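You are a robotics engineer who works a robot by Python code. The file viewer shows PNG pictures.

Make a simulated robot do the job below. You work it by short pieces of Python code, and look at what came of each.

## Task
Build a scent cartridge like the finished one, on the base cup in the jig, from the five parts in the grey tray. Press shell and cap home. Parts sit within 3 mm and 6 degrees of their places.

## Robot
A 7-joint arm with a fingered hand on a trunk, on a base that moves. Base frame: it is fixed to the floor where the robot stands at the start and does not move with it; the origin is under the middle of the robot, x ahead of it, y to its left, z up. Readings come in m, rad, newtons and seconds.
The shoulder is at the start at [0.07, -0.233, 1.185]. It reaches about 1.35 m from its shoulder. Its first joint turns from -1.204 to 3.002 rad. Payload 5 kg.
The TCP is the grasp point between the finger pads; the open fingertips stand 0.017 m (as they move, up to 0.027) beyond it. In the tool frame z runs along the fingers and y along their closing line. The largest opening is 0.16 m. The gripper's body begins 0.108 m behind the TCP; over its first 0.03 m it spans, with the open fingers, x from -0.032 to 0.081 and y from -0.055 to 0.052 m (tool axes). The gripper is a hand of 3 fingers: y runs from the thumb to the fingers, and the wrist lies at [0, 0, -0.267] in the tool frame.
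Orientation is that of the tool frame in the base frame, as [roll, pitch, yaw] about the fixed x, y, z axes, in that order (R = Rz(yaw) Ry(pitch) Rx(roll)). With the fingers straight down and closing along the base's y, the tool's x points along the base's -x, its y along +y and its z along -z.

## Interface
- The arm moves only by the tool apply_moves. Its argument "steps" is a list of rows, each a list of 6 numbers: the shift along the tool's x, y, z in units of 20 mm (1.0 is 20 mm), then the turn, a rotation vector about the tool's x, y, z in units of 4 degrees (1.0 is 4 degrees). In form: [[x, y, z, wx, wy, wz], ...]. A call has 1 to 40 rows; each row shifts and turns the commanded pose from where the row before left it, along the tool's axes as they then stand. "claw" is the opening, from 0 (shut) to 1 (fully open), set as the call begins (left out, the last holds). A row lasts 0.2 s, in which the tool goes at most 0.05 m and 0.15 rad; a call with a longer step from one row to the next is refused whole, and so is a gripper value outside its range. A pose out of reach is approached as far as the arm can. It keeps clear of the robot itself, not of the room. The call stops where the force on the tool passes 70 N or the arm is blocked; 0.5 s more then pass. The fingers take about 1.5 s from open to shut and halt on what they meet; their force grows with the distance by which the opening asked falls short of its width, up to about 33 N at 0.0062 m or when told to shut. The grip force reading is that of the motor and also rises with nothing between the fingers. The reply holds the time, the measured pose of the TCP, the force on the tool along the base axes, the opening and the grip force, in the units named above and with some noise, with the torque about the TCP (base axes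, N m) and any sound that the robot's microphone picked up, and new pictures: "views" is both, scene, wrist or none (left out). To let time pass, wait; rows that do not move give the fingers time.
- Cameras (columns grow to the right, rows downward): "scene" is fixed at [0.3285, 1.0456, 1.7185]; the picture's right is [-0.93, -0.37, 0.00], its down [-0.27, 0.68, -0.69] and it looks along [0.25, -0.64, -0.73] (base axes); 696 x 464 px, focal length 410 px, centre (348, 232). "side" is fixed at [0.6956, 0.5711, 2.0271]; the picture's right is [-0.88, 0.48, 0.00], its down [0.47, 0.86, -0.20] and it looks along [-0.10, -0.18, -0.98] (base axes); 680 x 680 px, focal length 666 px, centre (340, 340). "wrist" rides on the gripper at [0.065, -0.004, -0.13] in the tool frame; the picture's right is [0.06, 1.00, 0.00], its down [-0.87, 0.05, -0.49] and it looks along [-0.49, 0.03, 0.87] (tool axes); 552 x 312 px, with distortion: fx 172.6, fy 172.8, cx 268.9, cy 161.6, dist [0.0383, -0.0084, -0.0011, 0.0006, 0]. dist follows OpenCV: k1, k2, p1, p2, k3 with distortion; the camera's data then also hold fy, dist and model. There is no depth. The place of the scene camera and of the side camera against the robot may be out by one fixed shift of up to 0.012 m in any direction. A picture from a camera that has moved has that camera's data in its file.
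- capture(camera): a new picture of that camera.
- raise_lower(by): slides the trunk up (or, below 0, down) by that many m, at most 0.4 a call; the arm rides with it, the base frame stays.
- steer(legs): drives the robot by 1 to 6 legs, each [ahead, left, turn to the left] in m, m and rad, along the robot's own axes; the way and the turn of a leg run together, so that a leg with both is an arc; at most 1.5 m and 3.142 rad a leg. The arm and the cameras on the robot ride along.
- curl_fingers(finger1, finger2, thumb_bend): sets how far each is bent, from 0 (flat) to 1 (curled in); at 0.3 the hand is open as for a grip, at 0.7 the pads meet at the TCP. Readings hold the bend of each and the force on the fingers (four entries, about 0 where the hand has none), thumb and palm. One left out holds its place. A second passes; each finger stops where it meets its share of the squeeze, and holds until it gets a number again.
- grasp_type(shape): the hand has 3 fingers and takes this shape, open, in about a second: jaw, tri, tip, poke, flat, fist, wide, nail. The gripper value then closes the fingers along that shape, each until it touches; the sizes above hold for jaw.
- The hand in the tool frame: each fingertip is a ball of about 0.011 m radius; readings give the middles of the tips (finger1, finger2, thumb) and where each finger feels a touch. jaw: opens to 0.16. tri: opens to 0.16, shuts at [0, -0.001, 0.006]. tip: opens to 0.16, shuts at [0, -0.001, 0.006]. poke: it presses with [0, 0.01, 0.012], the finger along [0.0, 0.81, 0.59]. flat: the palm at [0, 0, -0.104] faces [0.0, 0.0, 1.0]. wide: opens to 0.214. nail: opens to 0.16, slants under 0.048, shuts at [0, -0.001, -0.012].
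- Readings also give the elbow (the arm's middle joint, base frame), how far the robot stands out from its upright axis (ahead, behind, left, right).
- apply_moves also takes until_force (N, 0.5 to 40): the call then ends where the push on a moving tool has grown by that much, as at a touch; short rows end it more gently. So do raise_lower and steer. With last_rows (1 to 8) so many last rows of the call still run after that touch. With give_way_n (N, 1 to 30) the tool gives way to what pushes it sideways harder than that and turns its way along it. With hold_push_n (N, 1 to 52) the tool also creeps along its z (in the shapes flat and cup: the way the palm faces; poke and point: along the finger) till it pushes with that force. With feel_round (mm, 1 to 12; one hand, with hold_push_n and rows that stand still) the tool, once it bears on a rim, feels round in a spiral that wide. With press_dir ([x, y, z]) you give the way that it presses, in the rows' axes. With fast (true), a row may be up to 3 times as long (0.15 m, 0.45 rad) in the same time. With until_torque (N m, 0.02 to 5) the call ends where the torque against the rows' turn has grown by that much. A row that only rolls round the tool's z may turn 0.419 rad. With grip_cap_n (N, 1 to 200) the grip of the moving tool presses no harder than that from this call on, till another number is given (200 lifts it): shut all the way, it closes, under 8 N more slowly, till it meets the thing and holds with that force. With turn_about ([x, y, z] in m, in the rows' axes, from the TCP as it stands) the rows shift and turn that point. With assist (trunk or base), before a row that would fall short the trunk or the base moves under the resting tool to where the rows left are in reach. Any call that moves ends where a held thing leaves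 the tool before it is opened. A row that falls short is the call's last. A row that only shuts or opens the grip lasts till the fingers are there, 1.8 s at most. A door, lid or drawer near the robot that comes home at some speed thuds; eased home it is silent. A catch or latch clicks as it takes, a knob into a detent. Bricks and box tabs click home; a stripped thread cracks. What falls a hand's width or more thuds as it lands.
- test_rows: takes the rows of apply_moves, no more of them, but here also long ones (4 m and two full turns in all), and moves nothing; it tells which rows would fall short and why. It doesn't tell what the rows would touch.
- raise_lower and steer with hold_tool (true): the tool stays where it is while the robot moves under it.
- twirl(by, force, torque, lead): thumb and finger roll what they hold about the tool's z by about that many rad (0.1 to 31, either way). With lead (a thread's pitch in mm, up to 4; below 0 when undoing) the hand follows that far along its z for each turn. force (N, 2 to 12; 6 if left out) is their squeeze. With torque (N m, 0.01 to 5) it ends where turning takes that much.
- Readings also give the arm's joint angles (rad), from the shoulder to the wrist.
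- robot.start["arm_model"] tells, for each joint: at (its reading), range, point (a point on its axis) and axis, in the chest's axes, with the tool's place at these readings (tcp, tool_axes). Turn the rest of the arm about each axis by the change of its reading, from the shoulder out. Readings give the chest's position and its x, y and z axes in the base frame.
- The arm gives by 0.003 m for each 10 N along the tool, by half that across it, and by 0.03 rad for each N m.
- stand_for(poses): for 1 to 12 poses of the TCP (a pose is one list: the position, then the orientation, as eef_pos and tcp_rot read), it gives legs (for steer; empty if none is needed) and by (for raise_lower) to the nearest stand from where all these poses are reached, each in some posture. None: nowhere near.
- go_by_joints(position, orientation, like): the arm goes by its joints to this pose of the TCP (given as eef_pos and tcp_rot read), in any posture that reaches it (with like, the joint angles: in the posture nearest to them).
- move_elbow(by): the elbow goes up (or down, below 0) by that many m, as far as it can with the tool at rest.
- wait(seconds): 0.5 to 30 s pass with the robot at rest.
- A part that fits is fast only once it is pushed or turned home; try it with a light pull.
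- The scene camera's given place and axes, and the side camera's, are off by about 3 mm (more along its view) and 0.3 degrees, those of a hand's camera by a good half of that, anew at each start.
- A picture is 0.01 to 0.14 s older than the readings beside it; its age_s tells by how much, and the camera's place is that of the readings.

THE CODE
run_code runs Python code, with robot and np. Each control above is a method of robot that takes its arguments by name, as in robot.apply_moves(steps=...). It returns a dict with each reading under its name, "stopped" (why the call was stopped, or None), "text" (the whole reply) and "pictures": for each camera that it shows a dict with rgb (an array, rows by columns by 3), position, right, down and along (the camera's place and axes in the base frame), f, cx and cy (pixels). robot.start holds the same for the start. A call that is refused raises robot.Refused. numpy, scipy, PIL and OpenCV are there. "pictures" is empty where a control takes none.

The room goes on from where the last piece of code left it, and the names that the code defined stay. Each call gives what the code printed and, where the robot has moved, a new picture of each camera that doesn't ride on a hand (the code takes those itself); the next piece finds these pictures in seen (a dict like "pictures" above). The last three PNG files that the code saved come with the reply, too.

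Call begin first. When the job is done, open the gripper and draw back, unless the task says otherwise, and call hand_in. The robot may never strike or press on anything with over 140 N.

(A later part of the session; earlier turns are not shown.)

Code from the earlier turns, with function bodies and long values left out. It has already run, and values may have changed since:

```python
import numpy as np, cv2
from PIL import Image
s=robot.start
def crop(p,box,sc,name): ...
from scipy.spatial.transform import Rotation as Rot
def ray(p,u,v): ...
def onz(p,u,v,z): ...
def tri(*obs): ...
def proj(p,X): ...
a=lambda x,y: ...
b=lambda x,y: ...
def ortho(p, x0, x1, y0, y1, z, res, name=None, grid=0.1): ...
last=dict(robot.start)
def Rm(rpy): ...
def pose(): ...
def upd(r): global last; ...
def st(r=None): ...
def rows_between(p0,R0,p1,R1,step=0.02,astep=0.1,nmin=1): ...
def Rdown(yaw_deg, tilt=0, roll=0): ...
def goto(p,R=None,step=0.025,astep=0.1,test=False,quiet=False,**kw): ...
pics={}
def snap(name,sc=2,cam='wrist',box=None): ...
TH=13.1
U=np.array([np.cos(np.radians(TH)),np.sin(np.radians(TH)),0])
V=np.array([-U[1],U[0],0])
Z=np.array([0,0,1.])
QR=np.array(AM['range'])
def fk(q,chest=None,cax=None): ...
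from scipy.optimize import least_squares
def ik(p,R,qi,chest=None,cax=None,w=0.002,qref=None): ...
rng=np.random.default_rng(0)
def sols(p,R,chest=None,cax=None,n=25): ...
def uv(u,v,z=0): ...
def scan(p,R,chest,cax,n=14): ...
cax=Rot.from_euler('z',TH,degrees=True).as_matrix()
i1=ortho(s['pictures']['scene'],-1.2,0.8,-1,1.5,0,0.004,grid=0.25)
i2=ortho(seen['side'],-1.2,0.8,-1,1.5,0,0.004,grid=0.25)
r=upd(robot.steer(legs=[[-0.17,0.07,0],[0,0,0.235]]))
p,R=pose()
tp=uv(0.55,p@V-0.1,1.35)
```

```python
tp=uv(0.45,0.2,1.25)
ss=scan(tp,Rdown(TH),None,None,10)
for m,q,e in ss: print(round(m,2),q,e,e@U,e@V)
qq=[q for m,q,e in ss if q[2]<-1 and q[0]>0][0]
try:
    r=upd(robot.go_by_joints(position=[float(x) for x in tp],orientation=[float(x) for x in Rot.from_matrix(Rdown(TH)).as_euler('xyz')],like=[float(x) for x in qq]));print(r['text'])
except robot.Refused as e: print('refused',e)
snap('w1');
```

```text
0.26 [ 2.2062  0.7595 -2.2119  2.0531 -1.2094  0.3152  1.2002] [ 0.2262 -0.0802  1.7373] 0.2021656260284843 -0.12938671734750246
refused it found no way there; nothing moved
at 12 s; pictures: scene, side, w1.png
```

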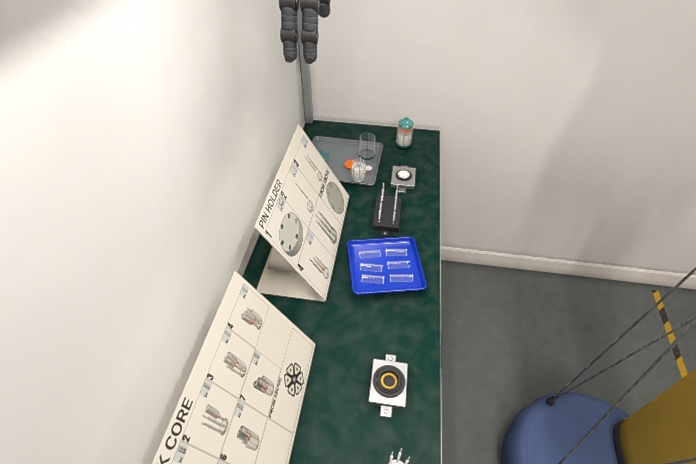

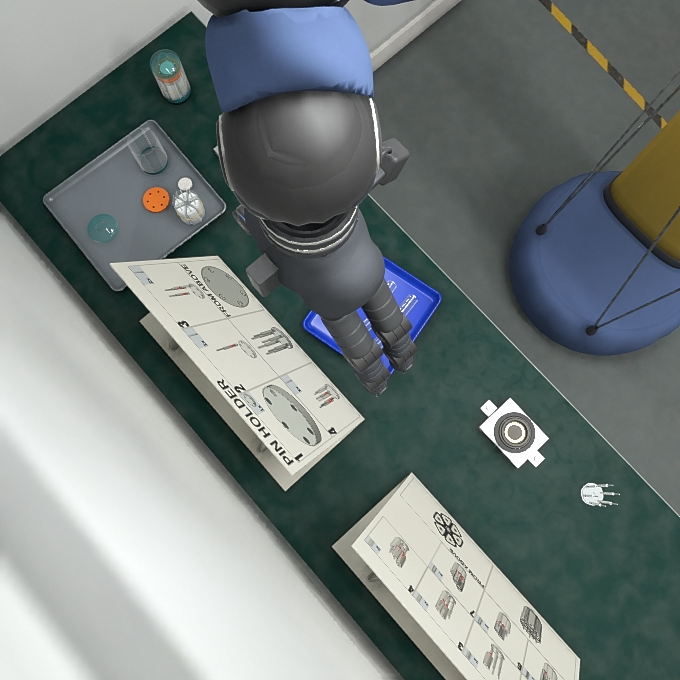

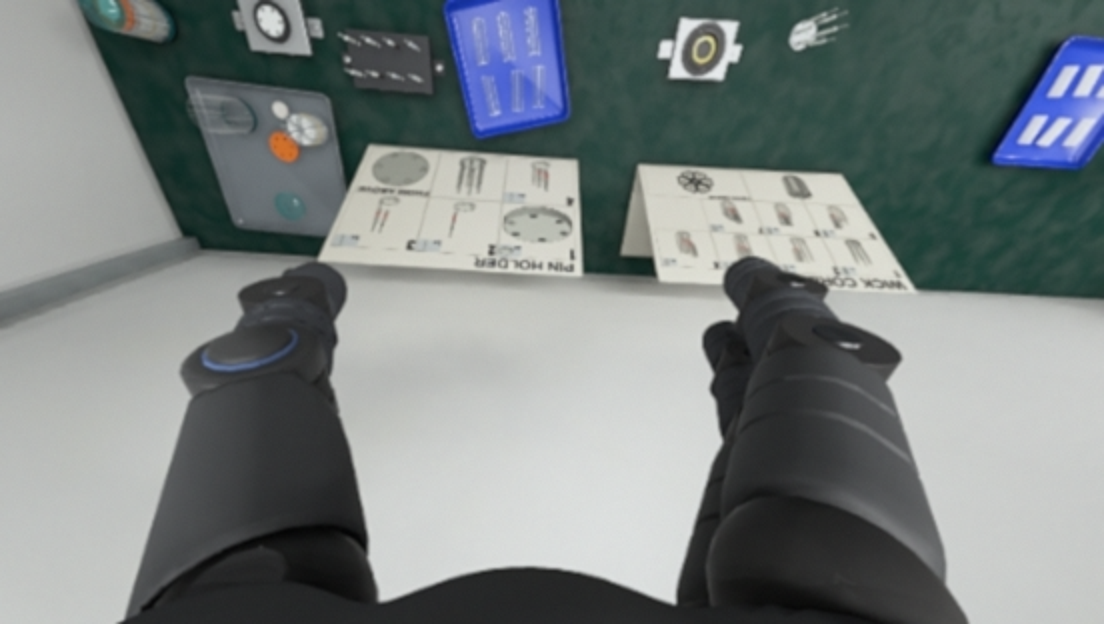

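```python
qc=np.array(last['joint angles'])
Wt=uv(0.68,0.0,1.55)
path=[];qp=qc.copy()
for j3 in np.linspace(2.3,-2.1,10):
    j7=np.interp(j3,[-2.1,2.3],[0.9,2.2])
    def f(x):
        q=np.array([x[0],x[1],j3,x[2],x[3],x[4],j7]);P,Q,pts=fk(q)
        m=np.minimum(q-QR[:,0],QR[:,1]-q)
        return np.r_[pts[5]-Wt,0.05*(Q[:,2]-(0.6*U-0.8*Z)),0.03*np.exp(-3*m),0.01*(q-qp)]
    idx=[0,1,3,4,5]
    r_=least_squares(f,qp[idx],bounds=(QR[idx,0],QR[idx,1]));x=r_.x
    qp=np.array([x[0],x[1],j3,x[2],x[3],x[4],j7]);P,Q,pts=fk(qp);path.append(qp)
    t=lambda X:np.array([X@U,X@V,X[2]]).round(2)
    print(qp.round(2),'tcp',t(P),'wr',t(pts[5]),'elb',t(pts[3]))
```

```text
[ 2.11 -0.13  2.3   1.35  0.86  0.08  2.2 ] tcp [0.83 0.   1.33] wr [ 0.68 -0.    1.55] elb [0.34 0.28 1.77]
[ 1.86 -0.27  1.81  1.3   1.11 -0.23  2.06] tcp [ 0.85 -0.02  1.34] wr [ 0.68 -0.    1.55] elb [0.38 0.35 1.65]
[ 1.59 -0.3   1.32  1.27  1.21 -0.57  1.91] tcp [ 0.86 -0.04  1.36] wr [ 0.68 -0.    1.55] elb [0.39 0.36 1.52]
[ 1.33 -0.22  0.83  1.28  1.19 -0.99  1.77] tcp [ 0.89 -0.03  1.39] wr [ 0.68 -0.    1.55] elb [0.39 0.33 1.39]
[ 1.06 -0.    0.34  1.35  0.83 -1.51  1.62] tcp [0.89 0.   1.38] wr [ 0.68 -0.    1.55] elb [0.35 0.22 1.26]
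[ 0.99  0.33 -0.14  1.34  0.94 -1.71  1.48] tcp [ 0.84 -0.06  1.34] wr [0.68 0.   1.55] elb [0.31 0.06 1.24]
[ 1.08  0.6  -0.63  1.3   1.13 -1.81  1.33] tcp [ 0.8  -0.14  1.36] wr [0.68 0.   1.55] elb [ 0.28 -0.06  1.31]
[ 1.28  0.78 -1.12  1.29  1.18 -1.85  1.19] tcp [ 0.77 -0.21  1.41] wr [0.68 0.   1.55] elb [ 0.26 -0.13  1.4 ]
[ 1.55  0.85 -1.61  1.3   1.17 -1.84  1.04] tcp [ 0.76 -0.24  1.49] wr [0.68 0.   1.55] elb [ 0.24 -0.16  1.49]
[ 1.84  0.85 -2.1   1.33  1.07 -1.74  0.9 ] tcp [ 0.77 -0.25  1.58] wr [0.68 0.   1.55] elb [ 0.23 -0.17  1.59]
at 12 s; pictures: none, as the robot has not moved
```

```python
Wt=uv(0.62,-0.02,1.55)
path=[];qp=qc.copy()
for j3 in np.linspace(2.2,-2.1,10):
    j7=np.interp(j3,[-2.1,2.3],[0.9,2.2]);j5=1.05*np.sin(j3);j6=-1.0*np.cos(j3)-0.3
    def f(x):
        q=np.array([x[0],x[1],j3,x[2],j5,j6,j7]);P,Q,pts=fk(q)
        m=np.minimum(q-QR[:,0],QR[:,1]-q)
        return np.r_[pts[5]-Wt,0.2*np.exp(-5*m[1])]
    idx=[0,1,3]
    x=least_squares(f,qp[idx],bounds=(QR[idx,0],QR[idx,1])).x
    qp=np.array([x[0],x[1],j3,x[2],j5,j6,j7]);P,Q,pts=fk(qp);path.append(qp)
    print(qp.round(2),'tcp',t(P),'wr',t(pts[5]),'elb',t(pts[3]))
def gj(P,Q,like=None):
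    kw={} if like is None else {'like':[float(x) for x in like]}
    return upd(robot.go_by_joints(position=[float(x) for x in P],orientation=[float(x) for x in Rot.from_matrix(Q).as_euler('xyz')],**kw))
ok=all(fk(q)[0]@U<0.85 and fk(q)[0]@V>-0.3 and fk(q)[0][2]>1.25 for q in path)
print(ok)
if ok:
  for q in path:
    P,Q,_=fk(q)
    try:
        r=gj(P,Q,q);print(np.array(r['joint angles']),t(np.array(r['eef_pos'])),r['stopped'],r['force'])
        if r['stopped']:break
    except robot.Refused as e: print('refused',e);break
```

```text
[ 2.11 -0.15  2.2   1.47  0.85  0.29  2.17] tcp [ 0.72 -0.08  1.3 ] wr [ 0.63 -0.05  1.55] elb [0.34 0.29 1.77]
[ 1.82 -0.22  1.72  1.33  1.04 -0.15  2.03] tcp [ 0.8  -0.14  1.34] wr [ 0.65 -0.07  1.55] elb [0.39 0.32 1.64]
[ 1.53 -0.23  1.24  1.32  0.99 -0.62  1.89] tcp [ 0.85 -0.17  1.4 ] wr [ 0.66 -0.08  1.55] elb [0.4  0.33 1.49]
[ 1.2  -0.18  0.77  1.46  0.73 -1.02  1.75] tcp [ 0.87 -0.13  1.45] wr [ 0.63 -0.05  1.55] elb [0.37 0.31 1.32]
[ 0.9   0.12  0.29  1.56  0.3  -1.26  1.61] tcp [ 0.85 -0.1   1.45] wr [ 0.62 -0.02  1.55] elb [0.3  0.16 1.18]
[ 0.86  0.63 -0.19  1.57 -0.2  -1.28  1.46] tcp [ 0.83 -0.15  1.46] wr [ 0.62 -0.02  1.55] elb [ 0.22 -0.09  1.23]
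[ 1.11  0.91 -0.67  1.54 -0.65 -1.09  1.32] tcp [ 0.84 -0.14  1.47] wr [ 0.62 -0.02  1.55] elb [ 0.18 -0.19  1.37]
[ 1.45  0.99 -1.14  1.5  -0.96 -0.71  1.18] tcp [ 0.84 -0.08  1.42] wr [ 0.62 -0.02  1.55] elb [ 0.18 -0.21  1.48]
[ 1.77  0.98 -1.62  1.49 -1.05 -0.25  1.04] tcp [ 0.8  -0.02  1.35] wr [ 0.62 -0.02  1.55] elb [ 0.18 -0.21  1.57]
[ 2.07  0.92 -2.1   1.51 -0.91  0.2   0.9 ] tcp [0.75 0.04 1.32] wr [ 0.62 -0.02  1.55] elb [ 0.17 -0.19  1.66]
False
at 12 s; pictures: none, as the robot has not moved
```

```python
Wt=uv(0.50,-0.02,1.55)
path=[];qp=qc.copy()
for j3 in np.linspace(2.2,-2.1,10):
    j7=np.interp(j3,[-2.1,2.3],[0.9,2.2]);j5=1.05*np.sin(j3);j6=-1.0*np.cos(j3)-0.3
    def f(x):
        q=np.array([x[0],x[1],j3,x[2],j5,j6,j7]);P,Q,pts=fk(q)
        m=np.minimum(q-QR[:,0],QR[:,1]-q)
        return np.r_[pts[5]-Wt,0.3*np.exp(-5*m[1])]
    idx=[0,1,3]
    x=least_squares(f,qp[idx],bounds=(QR[idx,0],QR[idx,1])).x
    qp=np.array([x[0],x[1],j3,x[2],j5,j6,j7]);P,Q,pts=fk(qp);path.append(qp)
    print(qp.round(2),'tcp',t(P),'wr',t(pts[5]),'elb',t(pts[3]))
ok=all(fk(q)[0]@U<0.82 and fk(q)[0]@V>-0.33 and fk(q)[0][2]>1.25 for q in path)
print(ok)
if ok:
  for q in path:
    P,Q,_=fk(q)
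    try:
        r=gj(P,Q,q);print(np.array(r['joint angles']),t(np.array(r['eef_pos'])),r['stopped'],r['force'])
        if r['stopped']:break
    except robot.Refused as e: print('refused',e);break
```

```text
[ 2.23 -0.13  2.2   1.77  0.85  0.29  2.17] tcp [ 0.57 -0.1   1.29] wr [ 0.5  -0.08  1.55] elb [0.3  0.28 1.83]
[ 1.88 -0.21  1.72  1.62  1.04 -0.15  2.03] tcp [ 0.65 -0.22  1.33] wr [ 0.53 -0.13  1.55] elb [0.38 0.31 1.66]
[ 1.51 -0.22  1.24  1.59  0.99 -0.62  1.89] tcp [ 0.71 -0.28  1.41] wr [ 0.53 -0.14  1.55] elb [0.4  0.32 1.48]
[ 1.11 -0.16  0.77  1.75  0.73 -1.02  1.75] tcp [ 0.73 -0.23  1.48] wr [ 0.51 -0.09  1.55] elb [0.36 0.3  1.28]
[ 0.75  0.18  0.29  1.86  0.3  -1.26  1.61] tcp [ 0.74 -0.13  1.49] wr [ 0.5  -0.02  1.55] elb [0.25 0.13 1.12]
[ 0.71  0.84 -0.19  1.86 -0.2  -1.28  1.46] tcp [ 0.72 -0.16  1.5 ] wr [ 0.5  -0.02  1.55] elb [ 0.12 -0.18  1.24]
[ 1.03  1.12 -0.67  1.85 -0.65 -1.09  1.32] tcp [ 0.74 -0.13  1.5 ] wr [ 0.5  -0.02  1.55] elb [ 0.09 -0.26  1.39]
[ 1.43  1.18 -1.14  1.82 -0.96 -0.71  1.18] tcp [ 0.73 -0.07  1.43] wr [ 0.5  -0.02  1.55] elb [ 0.09 -0.27  1.48]
[ 1.81  1.17 -1.62  1.81 -1.05 -0.25  1.04] tcp [ 0.68 -0.    1.36] wr [ 0.5  -0.02  1.55] elb [ 0.09 -0.27  1.56]
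[ 2.16  1.12 -2.1   1.83 -0.91  0.2   0.9 ] tcp [0.62 0.07 1.33] wr [ 0.5  -0.02  1.55] elb [ 0.08 -0.26  1.64]
True
[ 2.229 -0.154  2.175  1.787  0.874  0.272  2.173] [ 0.57 -0.1   1.29] None [0.4, -0.5, 0.7]
[ 1.873 -0.213  1.705  1.632  1.052 -0.161  2.026] [ 0.65 -0.23  1.33] None [-0.6, -0.5, 0.2]
[ 1.525 -0.22   1.243  1.609  1.011 -0.62   1.866] [ 0.71 -0.28  1.41] None [0.1, -0.2, 0.4]
[ 2.19  -0.206  2.178  1.785  0.29  -0.639  0.583] [ 0.73 -0.23  1.48] None [-0.4, 0.0, 0.6]
[ 2.119 -0.38   2.079  1.874  0.387 -0.766 -0.487] [ 0.74 -0.13  1.49] None [-0.3, 0.6, 0.4]
refused it found no way there; nothing moved
at 26 s; pictures: scene, side
```

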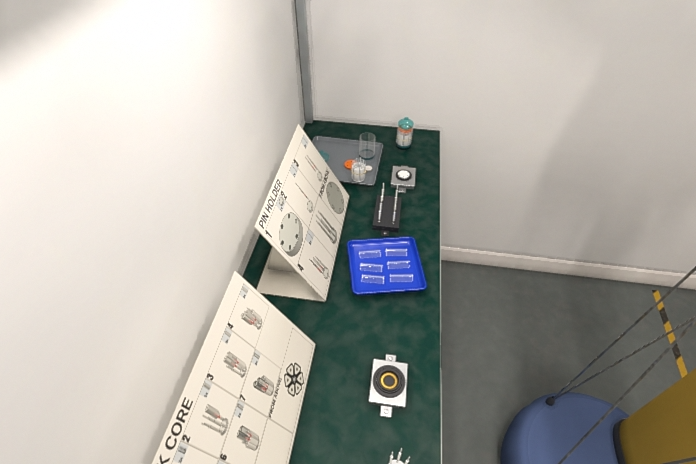

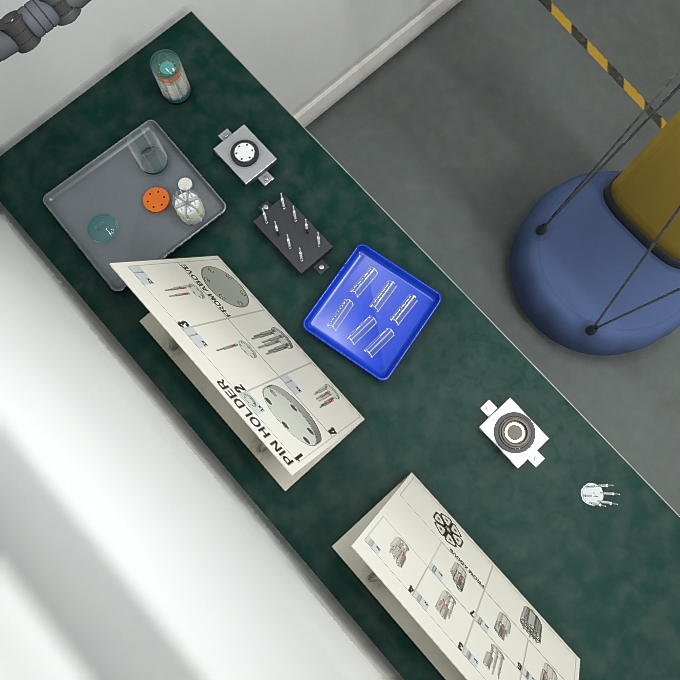

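```python
r=upd(robot.steer(legs=[[0,0.35,0]]));st();print(r['robot x, y, heading'],r['chest position'],r['joint angles'])
path=[];qp=np.array(last['joint angles']);print(t(np.array(last['chest position'])))
J3=np.linspace(2.0,-2.1,11)
for j3 in J3:
    j7=np.interp(j3,[-2.1,2.0],[0.9,0.0]);j5=0.8*np.sin(j3);j6=-0.8*np.cos(j3)-0.4
    vv=np.interp(j3,[-1,0.4,2],[0.2,0.0,0.0])
    Wt=uv(0.5,vv,1.55)
    def f(x):
        q=np.array([x[0],x[1],j3,x[2],j5,j6,j7]);P,Q,pts=fk(q)
        return np.r_[pts[5]-Wt]
    idx=[0,1,3]
    x=least_squares(f,qp[idx],bounds=(QR[idx,0],QR[idx,1])).x
    qp=np.array([x[0],x[1],j3,x[2],j5,j6,j7]);P,Q,pts=fk(qp);path.append(qp)
    print(qp.round(2),'tcp',t(P),'wr',t(pts[5]),'elb',t(pts[3]))
```

```text
t 28.5 pos [0.6689 0.3863 1.4924] rot [-2.118 -1.14  -1.245] F [0.3, 0.2, 0.2] T [0.03, -0.01, -0.03] w 0.1598 ff 0.2 stop None
[-0.4018, 0.7481, 0.229] [-0.3956, 0.7471, 1.5011] [2.119, -0.379, 2.075, 1.874, 0.4, -0.771, -0.497]
[-0.22  0.82  1.5 ]
[ 2.07  0.22  2.    1.34  0.73 -0.07  0.  ] tcp [ 0.65 -0.11  1.36] wr [0.5  0.   1.55] elb [0.33 0.43 1.75]
[ 1.76  0.12  1.59  1.33  0.8  -0.38  0.09] tcp [ 0.65 -0.16  1.4 ] wr [0.5  0.   1.55] elb [0.39 0.48 1.61]
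[ 1.44  0.13  1.18  1.34  0.74 -0.7   0.18] tcp [ 0.67 -0.18  1.44] wr [0.5  0.   1.55] elb [0.4  0.48 1.44]
[ 1.1   0.29  0.77  1.36  0.56 -0.97  0.27] tcp [ 0.68 -0.18  1.46] wr [0.5  0.   1.55] elb [0.33 0.4  1.28]
[ 0.79  0.63  0.36  1.39  0.28 -1.15  0.36] tcp [ 0.66 -0.19  1.46] wr [0.5  0.01 1.55] elb [0.19 0.24 1.21]
[ 0.64  1.03 -0.05  1.52 -0.04 -1.2   0.45] tcp [ 0.65 -0.15  1.49] wr [0.5  0.06 1.55] elb [0.05 0.11 1.29]
[ 0.82  1.24 -0.46  1.61 -0.36 -1.12  0.54] tcp [ 0.68 -0.07  1.51] wr [0.5  0.12 1.55] elb [0.01 0.06 1.39]
[ 1.16  1.3  -0.87  1.68 -0.61 -0.92  0.63] tcp [0.72 0.04 1.49] wr [0.5  0.18 1.55] elb [0.02 0.05 1.45]
[ 1.51  1.31 -1.28  1.69 -0.77 -0.63  0.72] tcp [0.73 0.12 1.44] wr [0.5  0.2  1.55] elb [0.03 0.05 1.5 ]
[ 1.84  1.3  -1.69  1.69 -0.79 -0.3   0.81] tcp [0.72 0.19 1.4 ] wr [0.5  0.2  1.55] elb [0.03 0.05 1.55]
[ 2.16  1.27 -2.1   1.7  -0.69  0.    0.9 ] tcp [0.7  0.25 1.39] wr [0.5  0.2  1.55] elb [0.02 0.06 1.59]
at 28 s; pictures: scene, side
```

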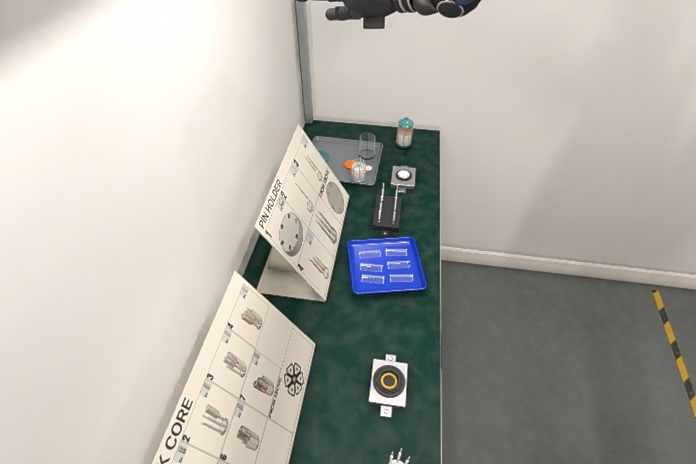

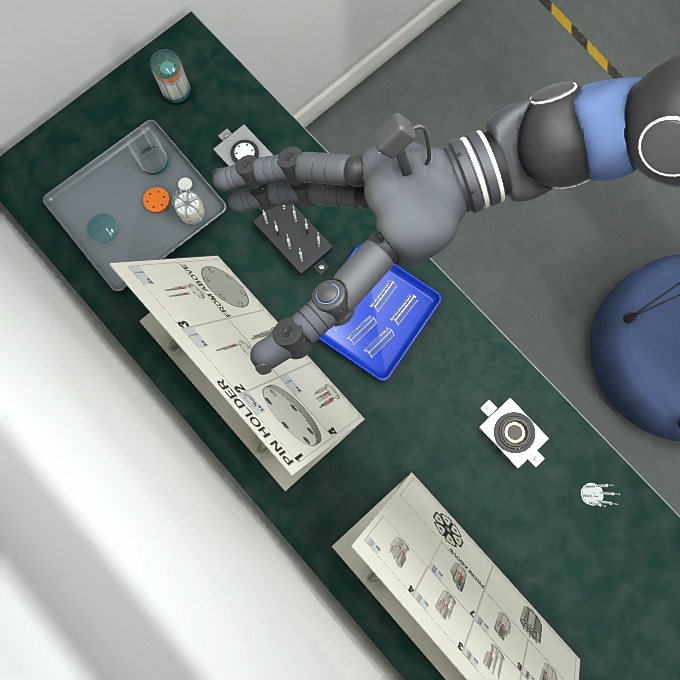

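```python
for q in path:
    P,Q,_=fk(q)
    try:
        r=gj(P,Q,q);print(np.array(r['joint angles']),t(np.array(r['eef_pos'])),r['stopped'],r['force'])
        if r['stopped'] or np.abs(np.array(r['joint angles'])-q).max()>0.5:break
    except robot.Refused as e: print('refused',e);break
```

```text
[ 2.063  0.197  1.96   1.368  0.759 -0.096  0.014] [ 0.65 -0.11  1.36] None [-0.1, -0.9, 0.2]
[ 1.759  0.113  1.569  1.344  0.819 -0.401  0.093] [ 0.65 -0.16  1.39] None [0.8, 0.2, -0.2]
[ 1.489  0.115  1.237  1.356  0.737 -0.674  0.101] [ 0.67 -0.18  1.44] None [0.4, -0.3, 1.0]
[ 1.525  0.098  1.3    1.37   0.628 -0.688 -0.492] [ 0.68 -0.18  1.46] None [0.7, -0.4, -0.2]
at 37 s; pictures: scene, side
```

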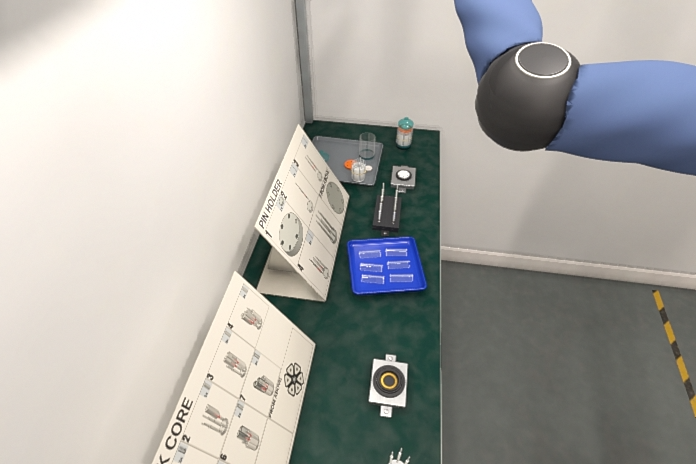

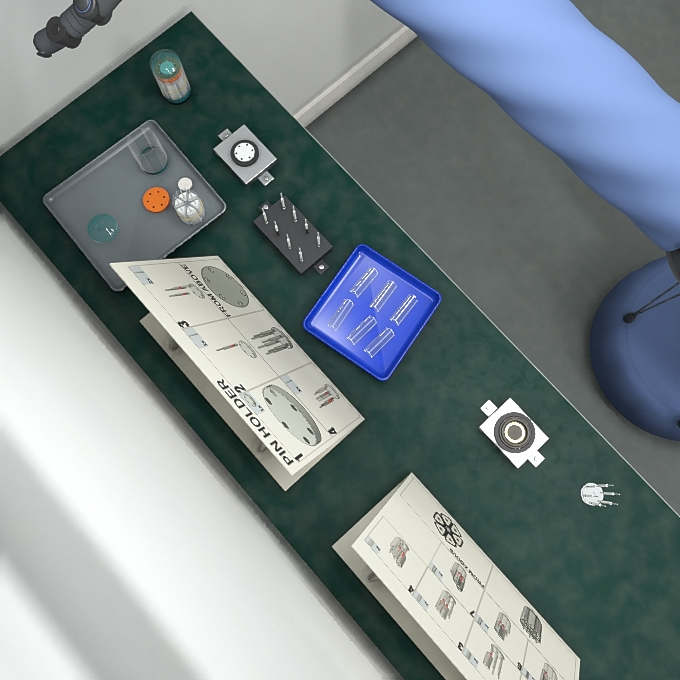

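```python
try:
    r=upd(robot.move_elbow(by=-0.25));print(r['text'])
except robot.Refused as e: print(e)
```

```text
time_s: 39.6
eef_pos: [0.7031, -0.0207, 1.4558]
tcp_rot: [2.422, -1.092, 0.23]
force: [-0.1, 0.5, 0.3]
ft_torque: [0.01, -0.01, -0.02]
width: 0.1598
finger_force: 0.0
shape: jaw
bend: [0.3, 0.3, 0.3]
finger forces: [0.1, 0.0, 0.0, 0.0, 0.0, 0.0]
fingertips: [[0.0153, 0.0905, 0.0057], [-0.0152, 0.0897, 0.0059], [0.0005, -0.0915, 0.005]]
joint angles: [0.948, 0.422, 0.588, 1.391, 0.407, -1.087, 0.67]
elbow: [0.1874, 0.3894, 1.234]
trunk travel left (down, up): [-0.892, 0.048]
robot x, y, heading: [-0.4018, 0.7478, 0.229]
stands out: [0.982, 0.28, 0.28, 1.085]
chest position: [-0.3945, 0.7421, 1.5014]
chest axes: [[0.9744, 0.2247, -0.0047], [-0.2247, 0.9744, 0.0053], [0.0058, -0.0041, 1.0]]
at 40 s; pictures: scene, side
```

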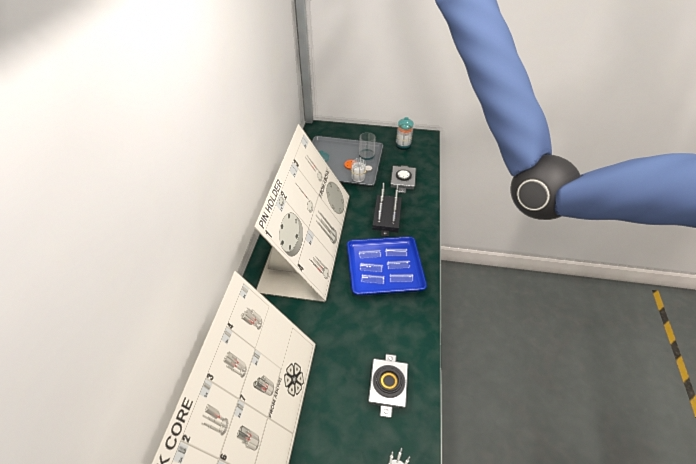

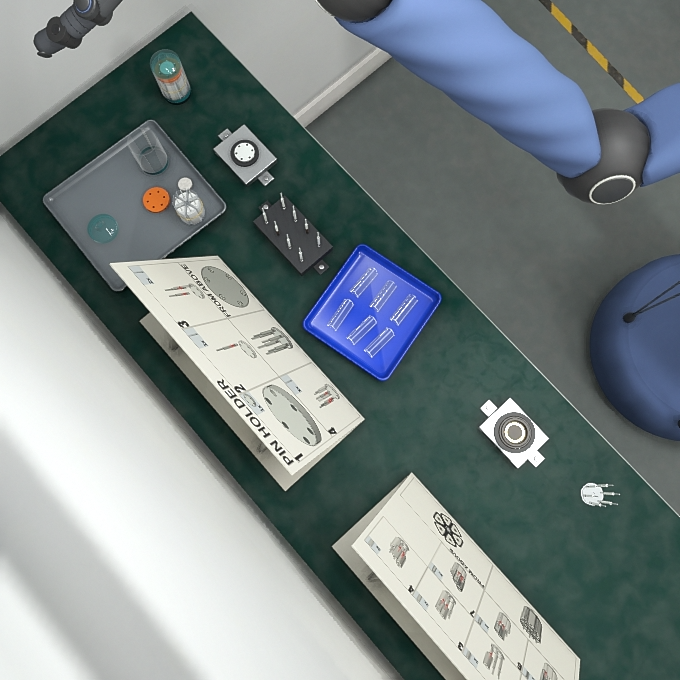

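```python
for q in path[7:]:
    P,Q,_=fk(q)
    try:
        r=gj(P,Q,q);print(np.array(r['joint angles']),t(np.array(r['eef_pos'])),r['stopped'],r['force'])
        if r['stopped'] or np.abs(np.array(r['joint angles'])-q).max()>0.5:break
    except robot.Refused as e: print('refused',e);break
```

```text
[ 1.23   1.312 -0.949  1.695 -0.625 -0.915  0.667] [0.72 0.03 1.48] None [0.7, 1.1, -0.1]
[ 1.559  1.318 -1.318  1.707 -0.78  -0.632  0.737] [0.73 0.11 1.44] None [0.2, -1.0, -0.9]
[ 1.754  1.314 -1.569  1.703 -0.822 -0.323  0.799] [0.72 0.18 1.39] None [-0.2, 0.3, -0.1]
[ 2.168  1.281 -2.093  1.714 -0.702 -0.003  0.906] [0.7  0.25 1.38] None [-0.1, 0.9, -0.1]
at 51 s; pictures: scene, side
```

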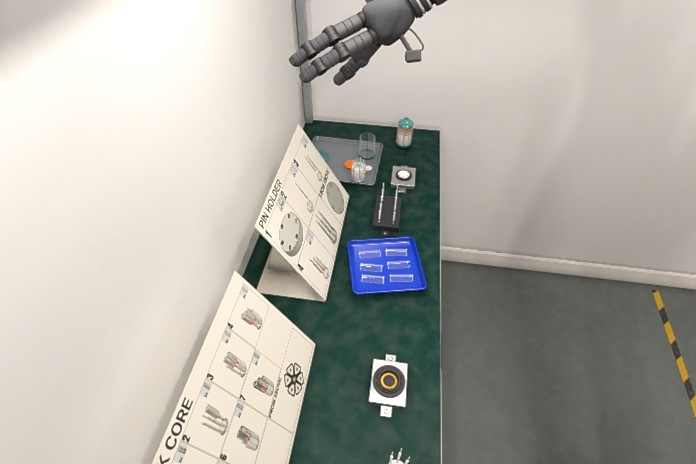

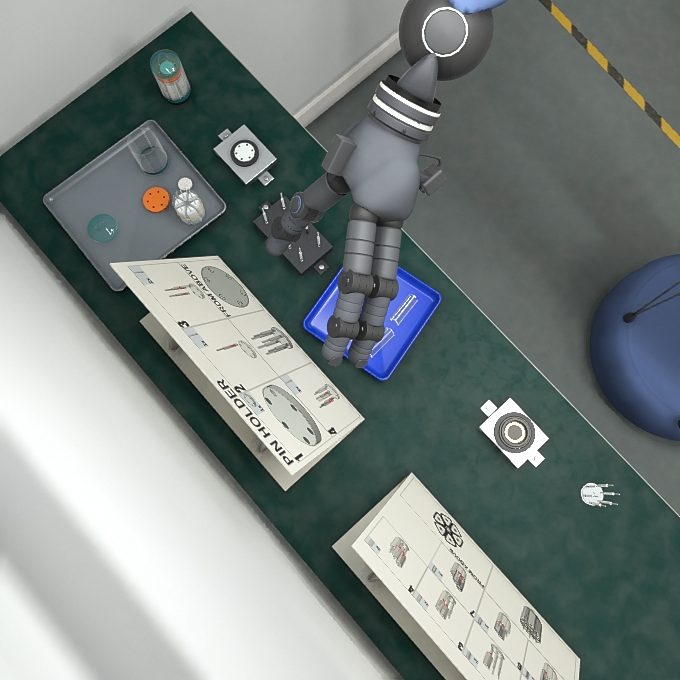

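```python
def stq(): print('   q',np.array(last['joint angles']),'elb',t(np.array(last['elbow'])),'chest',t(np.array(last['chest position'])))
r=goto(uv(0.48,0.55,1.2),Rdown(TH),step=0.04);stq()
snap('w1')
r=goto(uv(0.48,0.65,1.2),Rdown(TH+55,25),step=0.04);stq()
snap('w2');print(r['text'])
```

```text
t 53.9 pos [0.3452 0.6423 1.1993] rot [-3.137 -0.006 -2.918] F [0.5, 0.5, 0.7] T [0.02, 0.01, 0.0] w 0.1598 ff 0.0 stop None
   q [ 2.077  0.75  -2.154  1.986 -1.23   0.243  1.169] elb [0.23 0.23 1.69] chest [-0.22  0.81  1.5 ]
t 57.1 pos [0.3174 0.7445 1.1975] rot [-3.136  0.435 -1.95 ] F [0.1, 0.3, -0.2] T [0.0, 0.04, 0.02] w 0.1598 ff 0.2 stop None
   q [ 2.032  0.881 -2.117  2.173 -0.845  0.003  0.295] elb [0.2  0.17 1.65] chest [-0.22  0.81  1.5 ]
time_s: 57.1
eef_pos: [0.3174, 0.7445, 1.1975]
tcp_rot: [-3.136, 0.435, -1.95]
force: [0.1, 0.3, -0.2]
ft_torque: [0.0, 0.04, 0.02]
width: 0.1598
finger_force: 0.2
shape: jaw
bend: [0.3, 0.3, 0.3]
finger forces: [0.0, 0.1, 0.0, 0.1, 0.1, 0.0]
fingertips: [[0.0153, 0.0905, 0.0057], [-0.0152, 0.0897, 0.0059], [0.0005, -0.0915, 0.005]]
joint angles: [2.032, 0.881, -2.117, 2.173, -0.845, 0.003, 0.295]
elbow: [0.1525, 0.2136, 1.6536]
joints allow a turn about the tool's z of: [2.618, -3.316]
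trunk travel left (down, up): [-0.891, 0.049]
robot x, y, heading: [-0.4018, 0.7478, 0.229]
stands out: [0.798, 0.28, 0.28, 0.747]
chest position: [-0.3955, 0.743, 1.4996]
chest axes: [[0.9744, 0.2246, -0.004], [-0.2246, 0.9744, 0.0045], [0.0049, -0.0035, 1.0]]
at 57 s; pictures: scene, side, w1.png, w2.png
```

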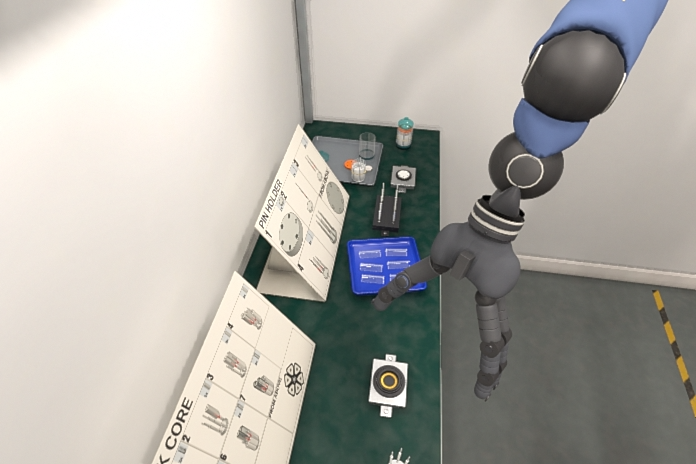

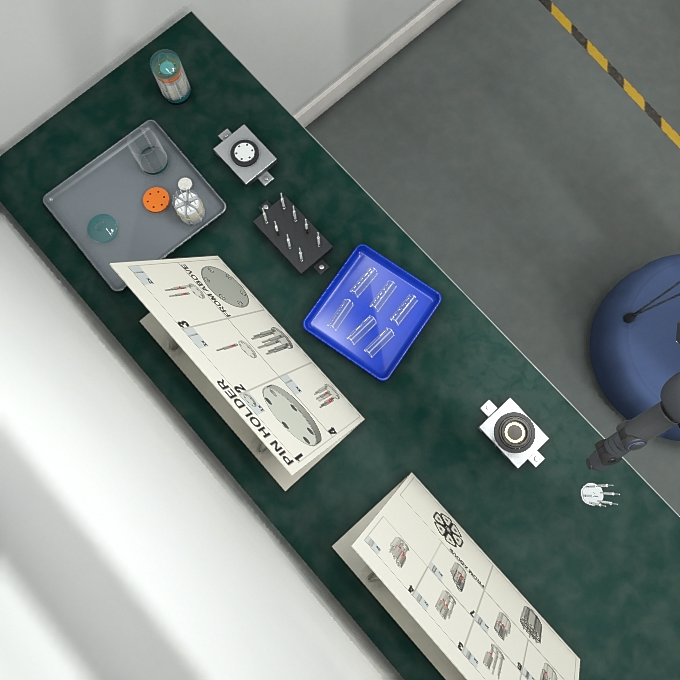

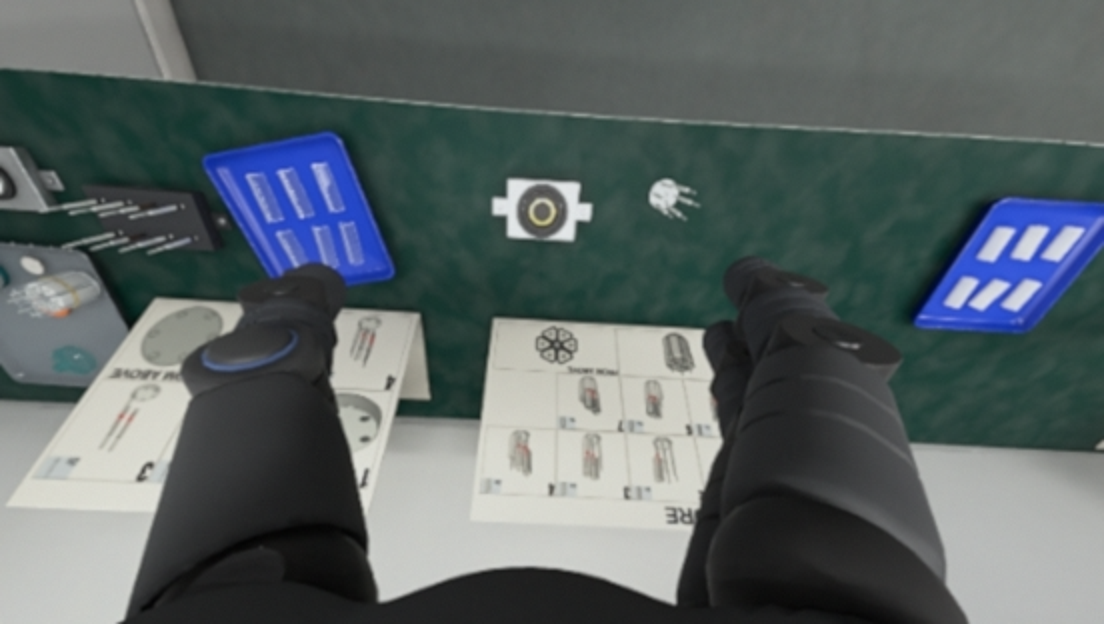

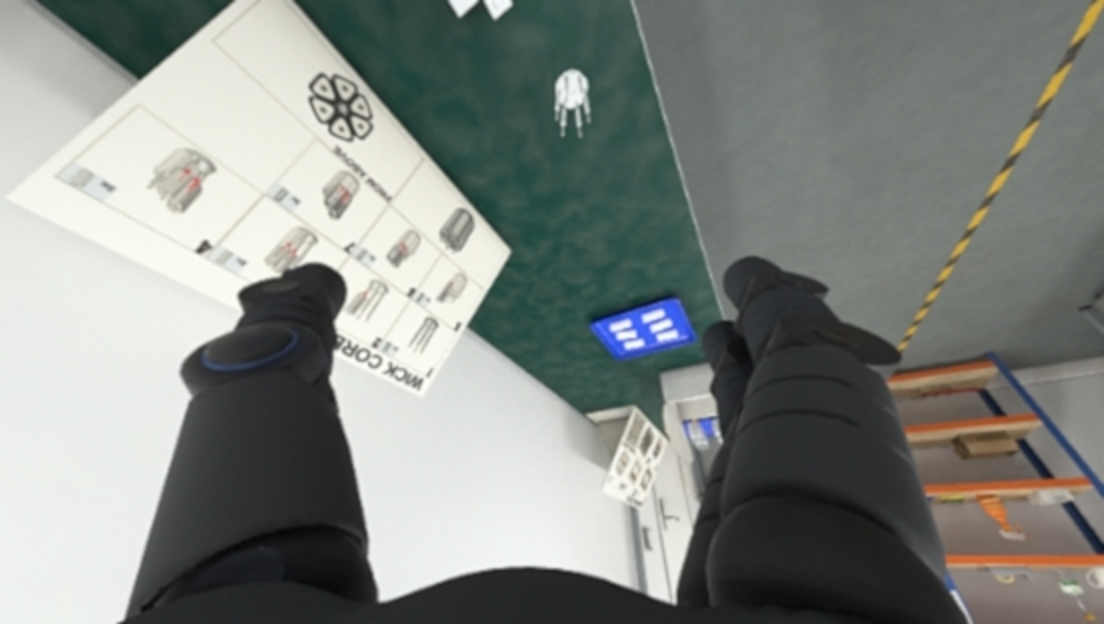

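```python
p=pics['w2']
for u_,v_ in [(590,415),(640,405),(662,372),(700,365)]: print(t(onz(p,u_/2,v_/2,0.803)))
r=upd(robot.steer(legs=[[0,0.7,0]]));st();stq()
snap('w1');
```

```text
[0.92 1.73 0.8 ]
[0.73 1.72 0.8 ]
[0.59 1.51 0.8 ]
[0.49 1.52 0.8 ]
t 61.1 pos [0.1511 1.4482 1.1983] rot [-3.141  0.439 -1.933] F [0.1, -0.2, 0.2] T [0.03, -0.02, 0.01] w 0.1598 ff 0.1 stop None
   q [ 2.032  0.887 -2.117  2.173 -0.843  0.007  0.293] elb [0.2  0.89 1.65] chest [-0.22  1.53  1.5 ]
at 61 s; pictures: scene, side, w1.png
```

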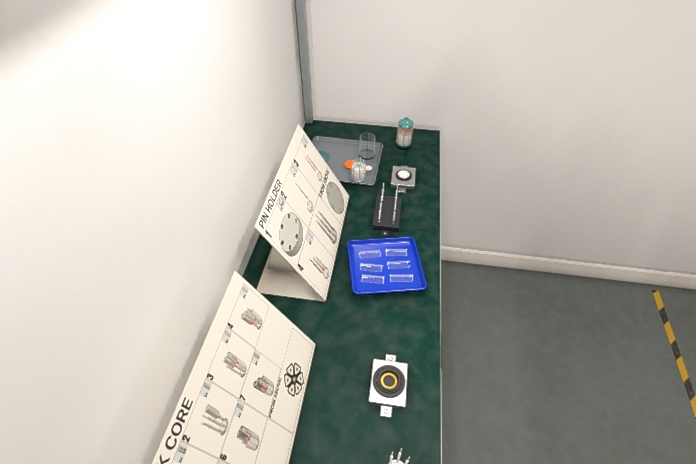

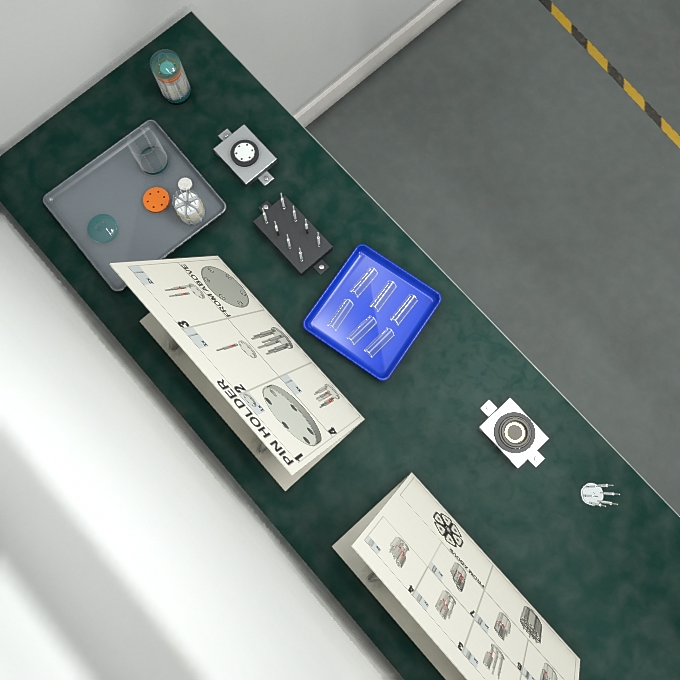

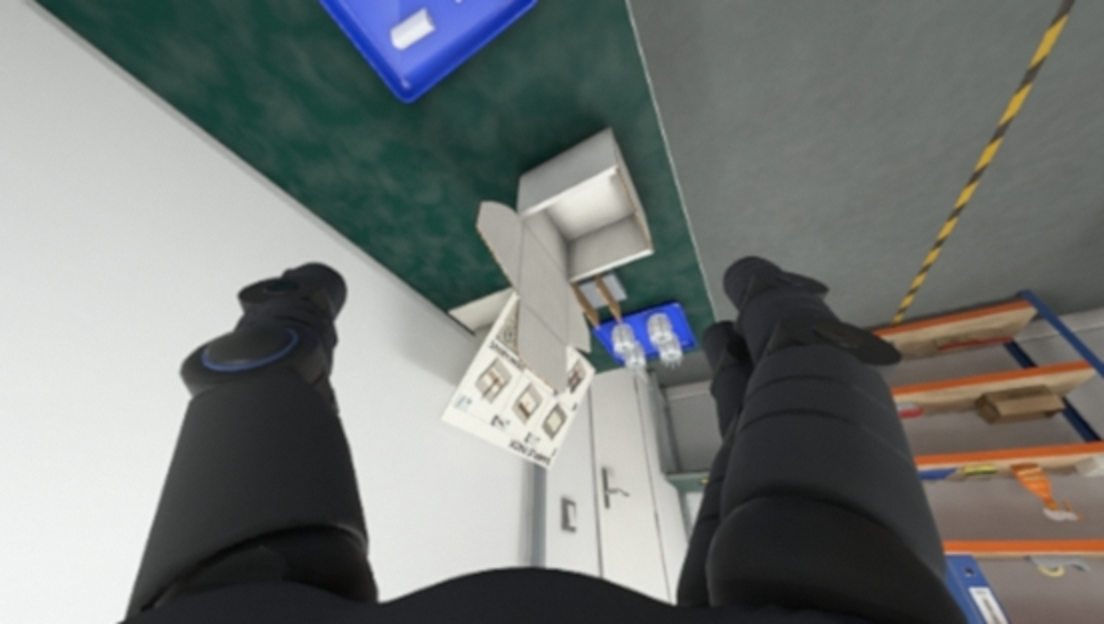

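```python
r=upd(robot.steer(legs=[[0.05,-0.8,0]]));st();stq()
CAMT=np.array([0.065,-0.004,-0.13])
def snapr(name,X=None,half=50,sc=8,n=1):
    # picture turned upright (forward is up); optional zoom round a 3D point
    ims=[];
    for i in range(n):
        p=robot.capture(camera='wrist')['pictures']['wrist'];ims.append(np.asarray(p['rgb'],float))
    p=dict(p);p['rgb']=np.clip(np.mean(ims,0)+0.5,0,255).astype(np.uint8);p['tcp']=pose();pics[name]=p
    if X is None: im=Image.fromarray(p['rgb']).resize((1104,624),Image.BICUBIC)
    else:
        u_,v_=proj(p,X)[0];box=(int(u_-half),int(v_-half),int(u_+half),int(v_+half));p['box']=box;p['sc']=sc
        im=Image.fromarray(p['rgb']).crop(box);im=im.resize((im.width*sc,im.height*sc),Image.BICUBIC)
    im.rotate(180).save(name+'.png');return p
J=np.array([0.3869,0.6527,0.8308])
r=goto(J+Z*0.12,Rdown(TH),step=0.03);stq()
snapr('j0');snapr('j1',J,n=4)
r=goto(J+Z*0.03+U*0.02,Rdown(TH),step=0.015,until_force=5);stq()
snapr('j2',J,half=65,sc=7,n=4);
```

```text
t 67.3 pos [0.3925 0.6681 1.2001] rot [-3.138  0.438 -1.938] F [-0.6, 0.5, 0.7] T [-0.02, -0.02, -0.02] w 0.1598 ff 0.0 stop None
   q [ 2.032  0.883 -2.115  2.173 -0.845  0.005  0.295] elb [0.26 0.08 1.65] chest [-0.16  0.71  1.5 ]
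t 70.7 pos [0.3896 0.6549 0.9479] rot [-3.139  0.003 -2.912] F [-0.1, 0.0, -0.7] T [-0.04, 0.01, 0.02] w 0.1598 ff 0.1 stop None
   q [ 1.693  0.567 -2.189  1.874 -1.014 -0.066  1.267] elb [0.4  0.22 1.54] chest [-0.16  0.72  1.5 ]
t 74.7 pos [0.4054 0.6529 0.8633] rot [ 3.139 -0.005 -2.911] F [-0.8, 0.2, -0.3] T [0.04, 0.03, 0.02] w 0.1598 ff 0.1 stop None
   q [ 1.543  0.553 -2.155  1.74  -0.984 -0.12   1.166] elb [0.4  0.23 1.47] chest [-0.16  0.72  1.5 ]
at 75 s; pictures: scene, side, j0.png, j1.png, j2.png
```

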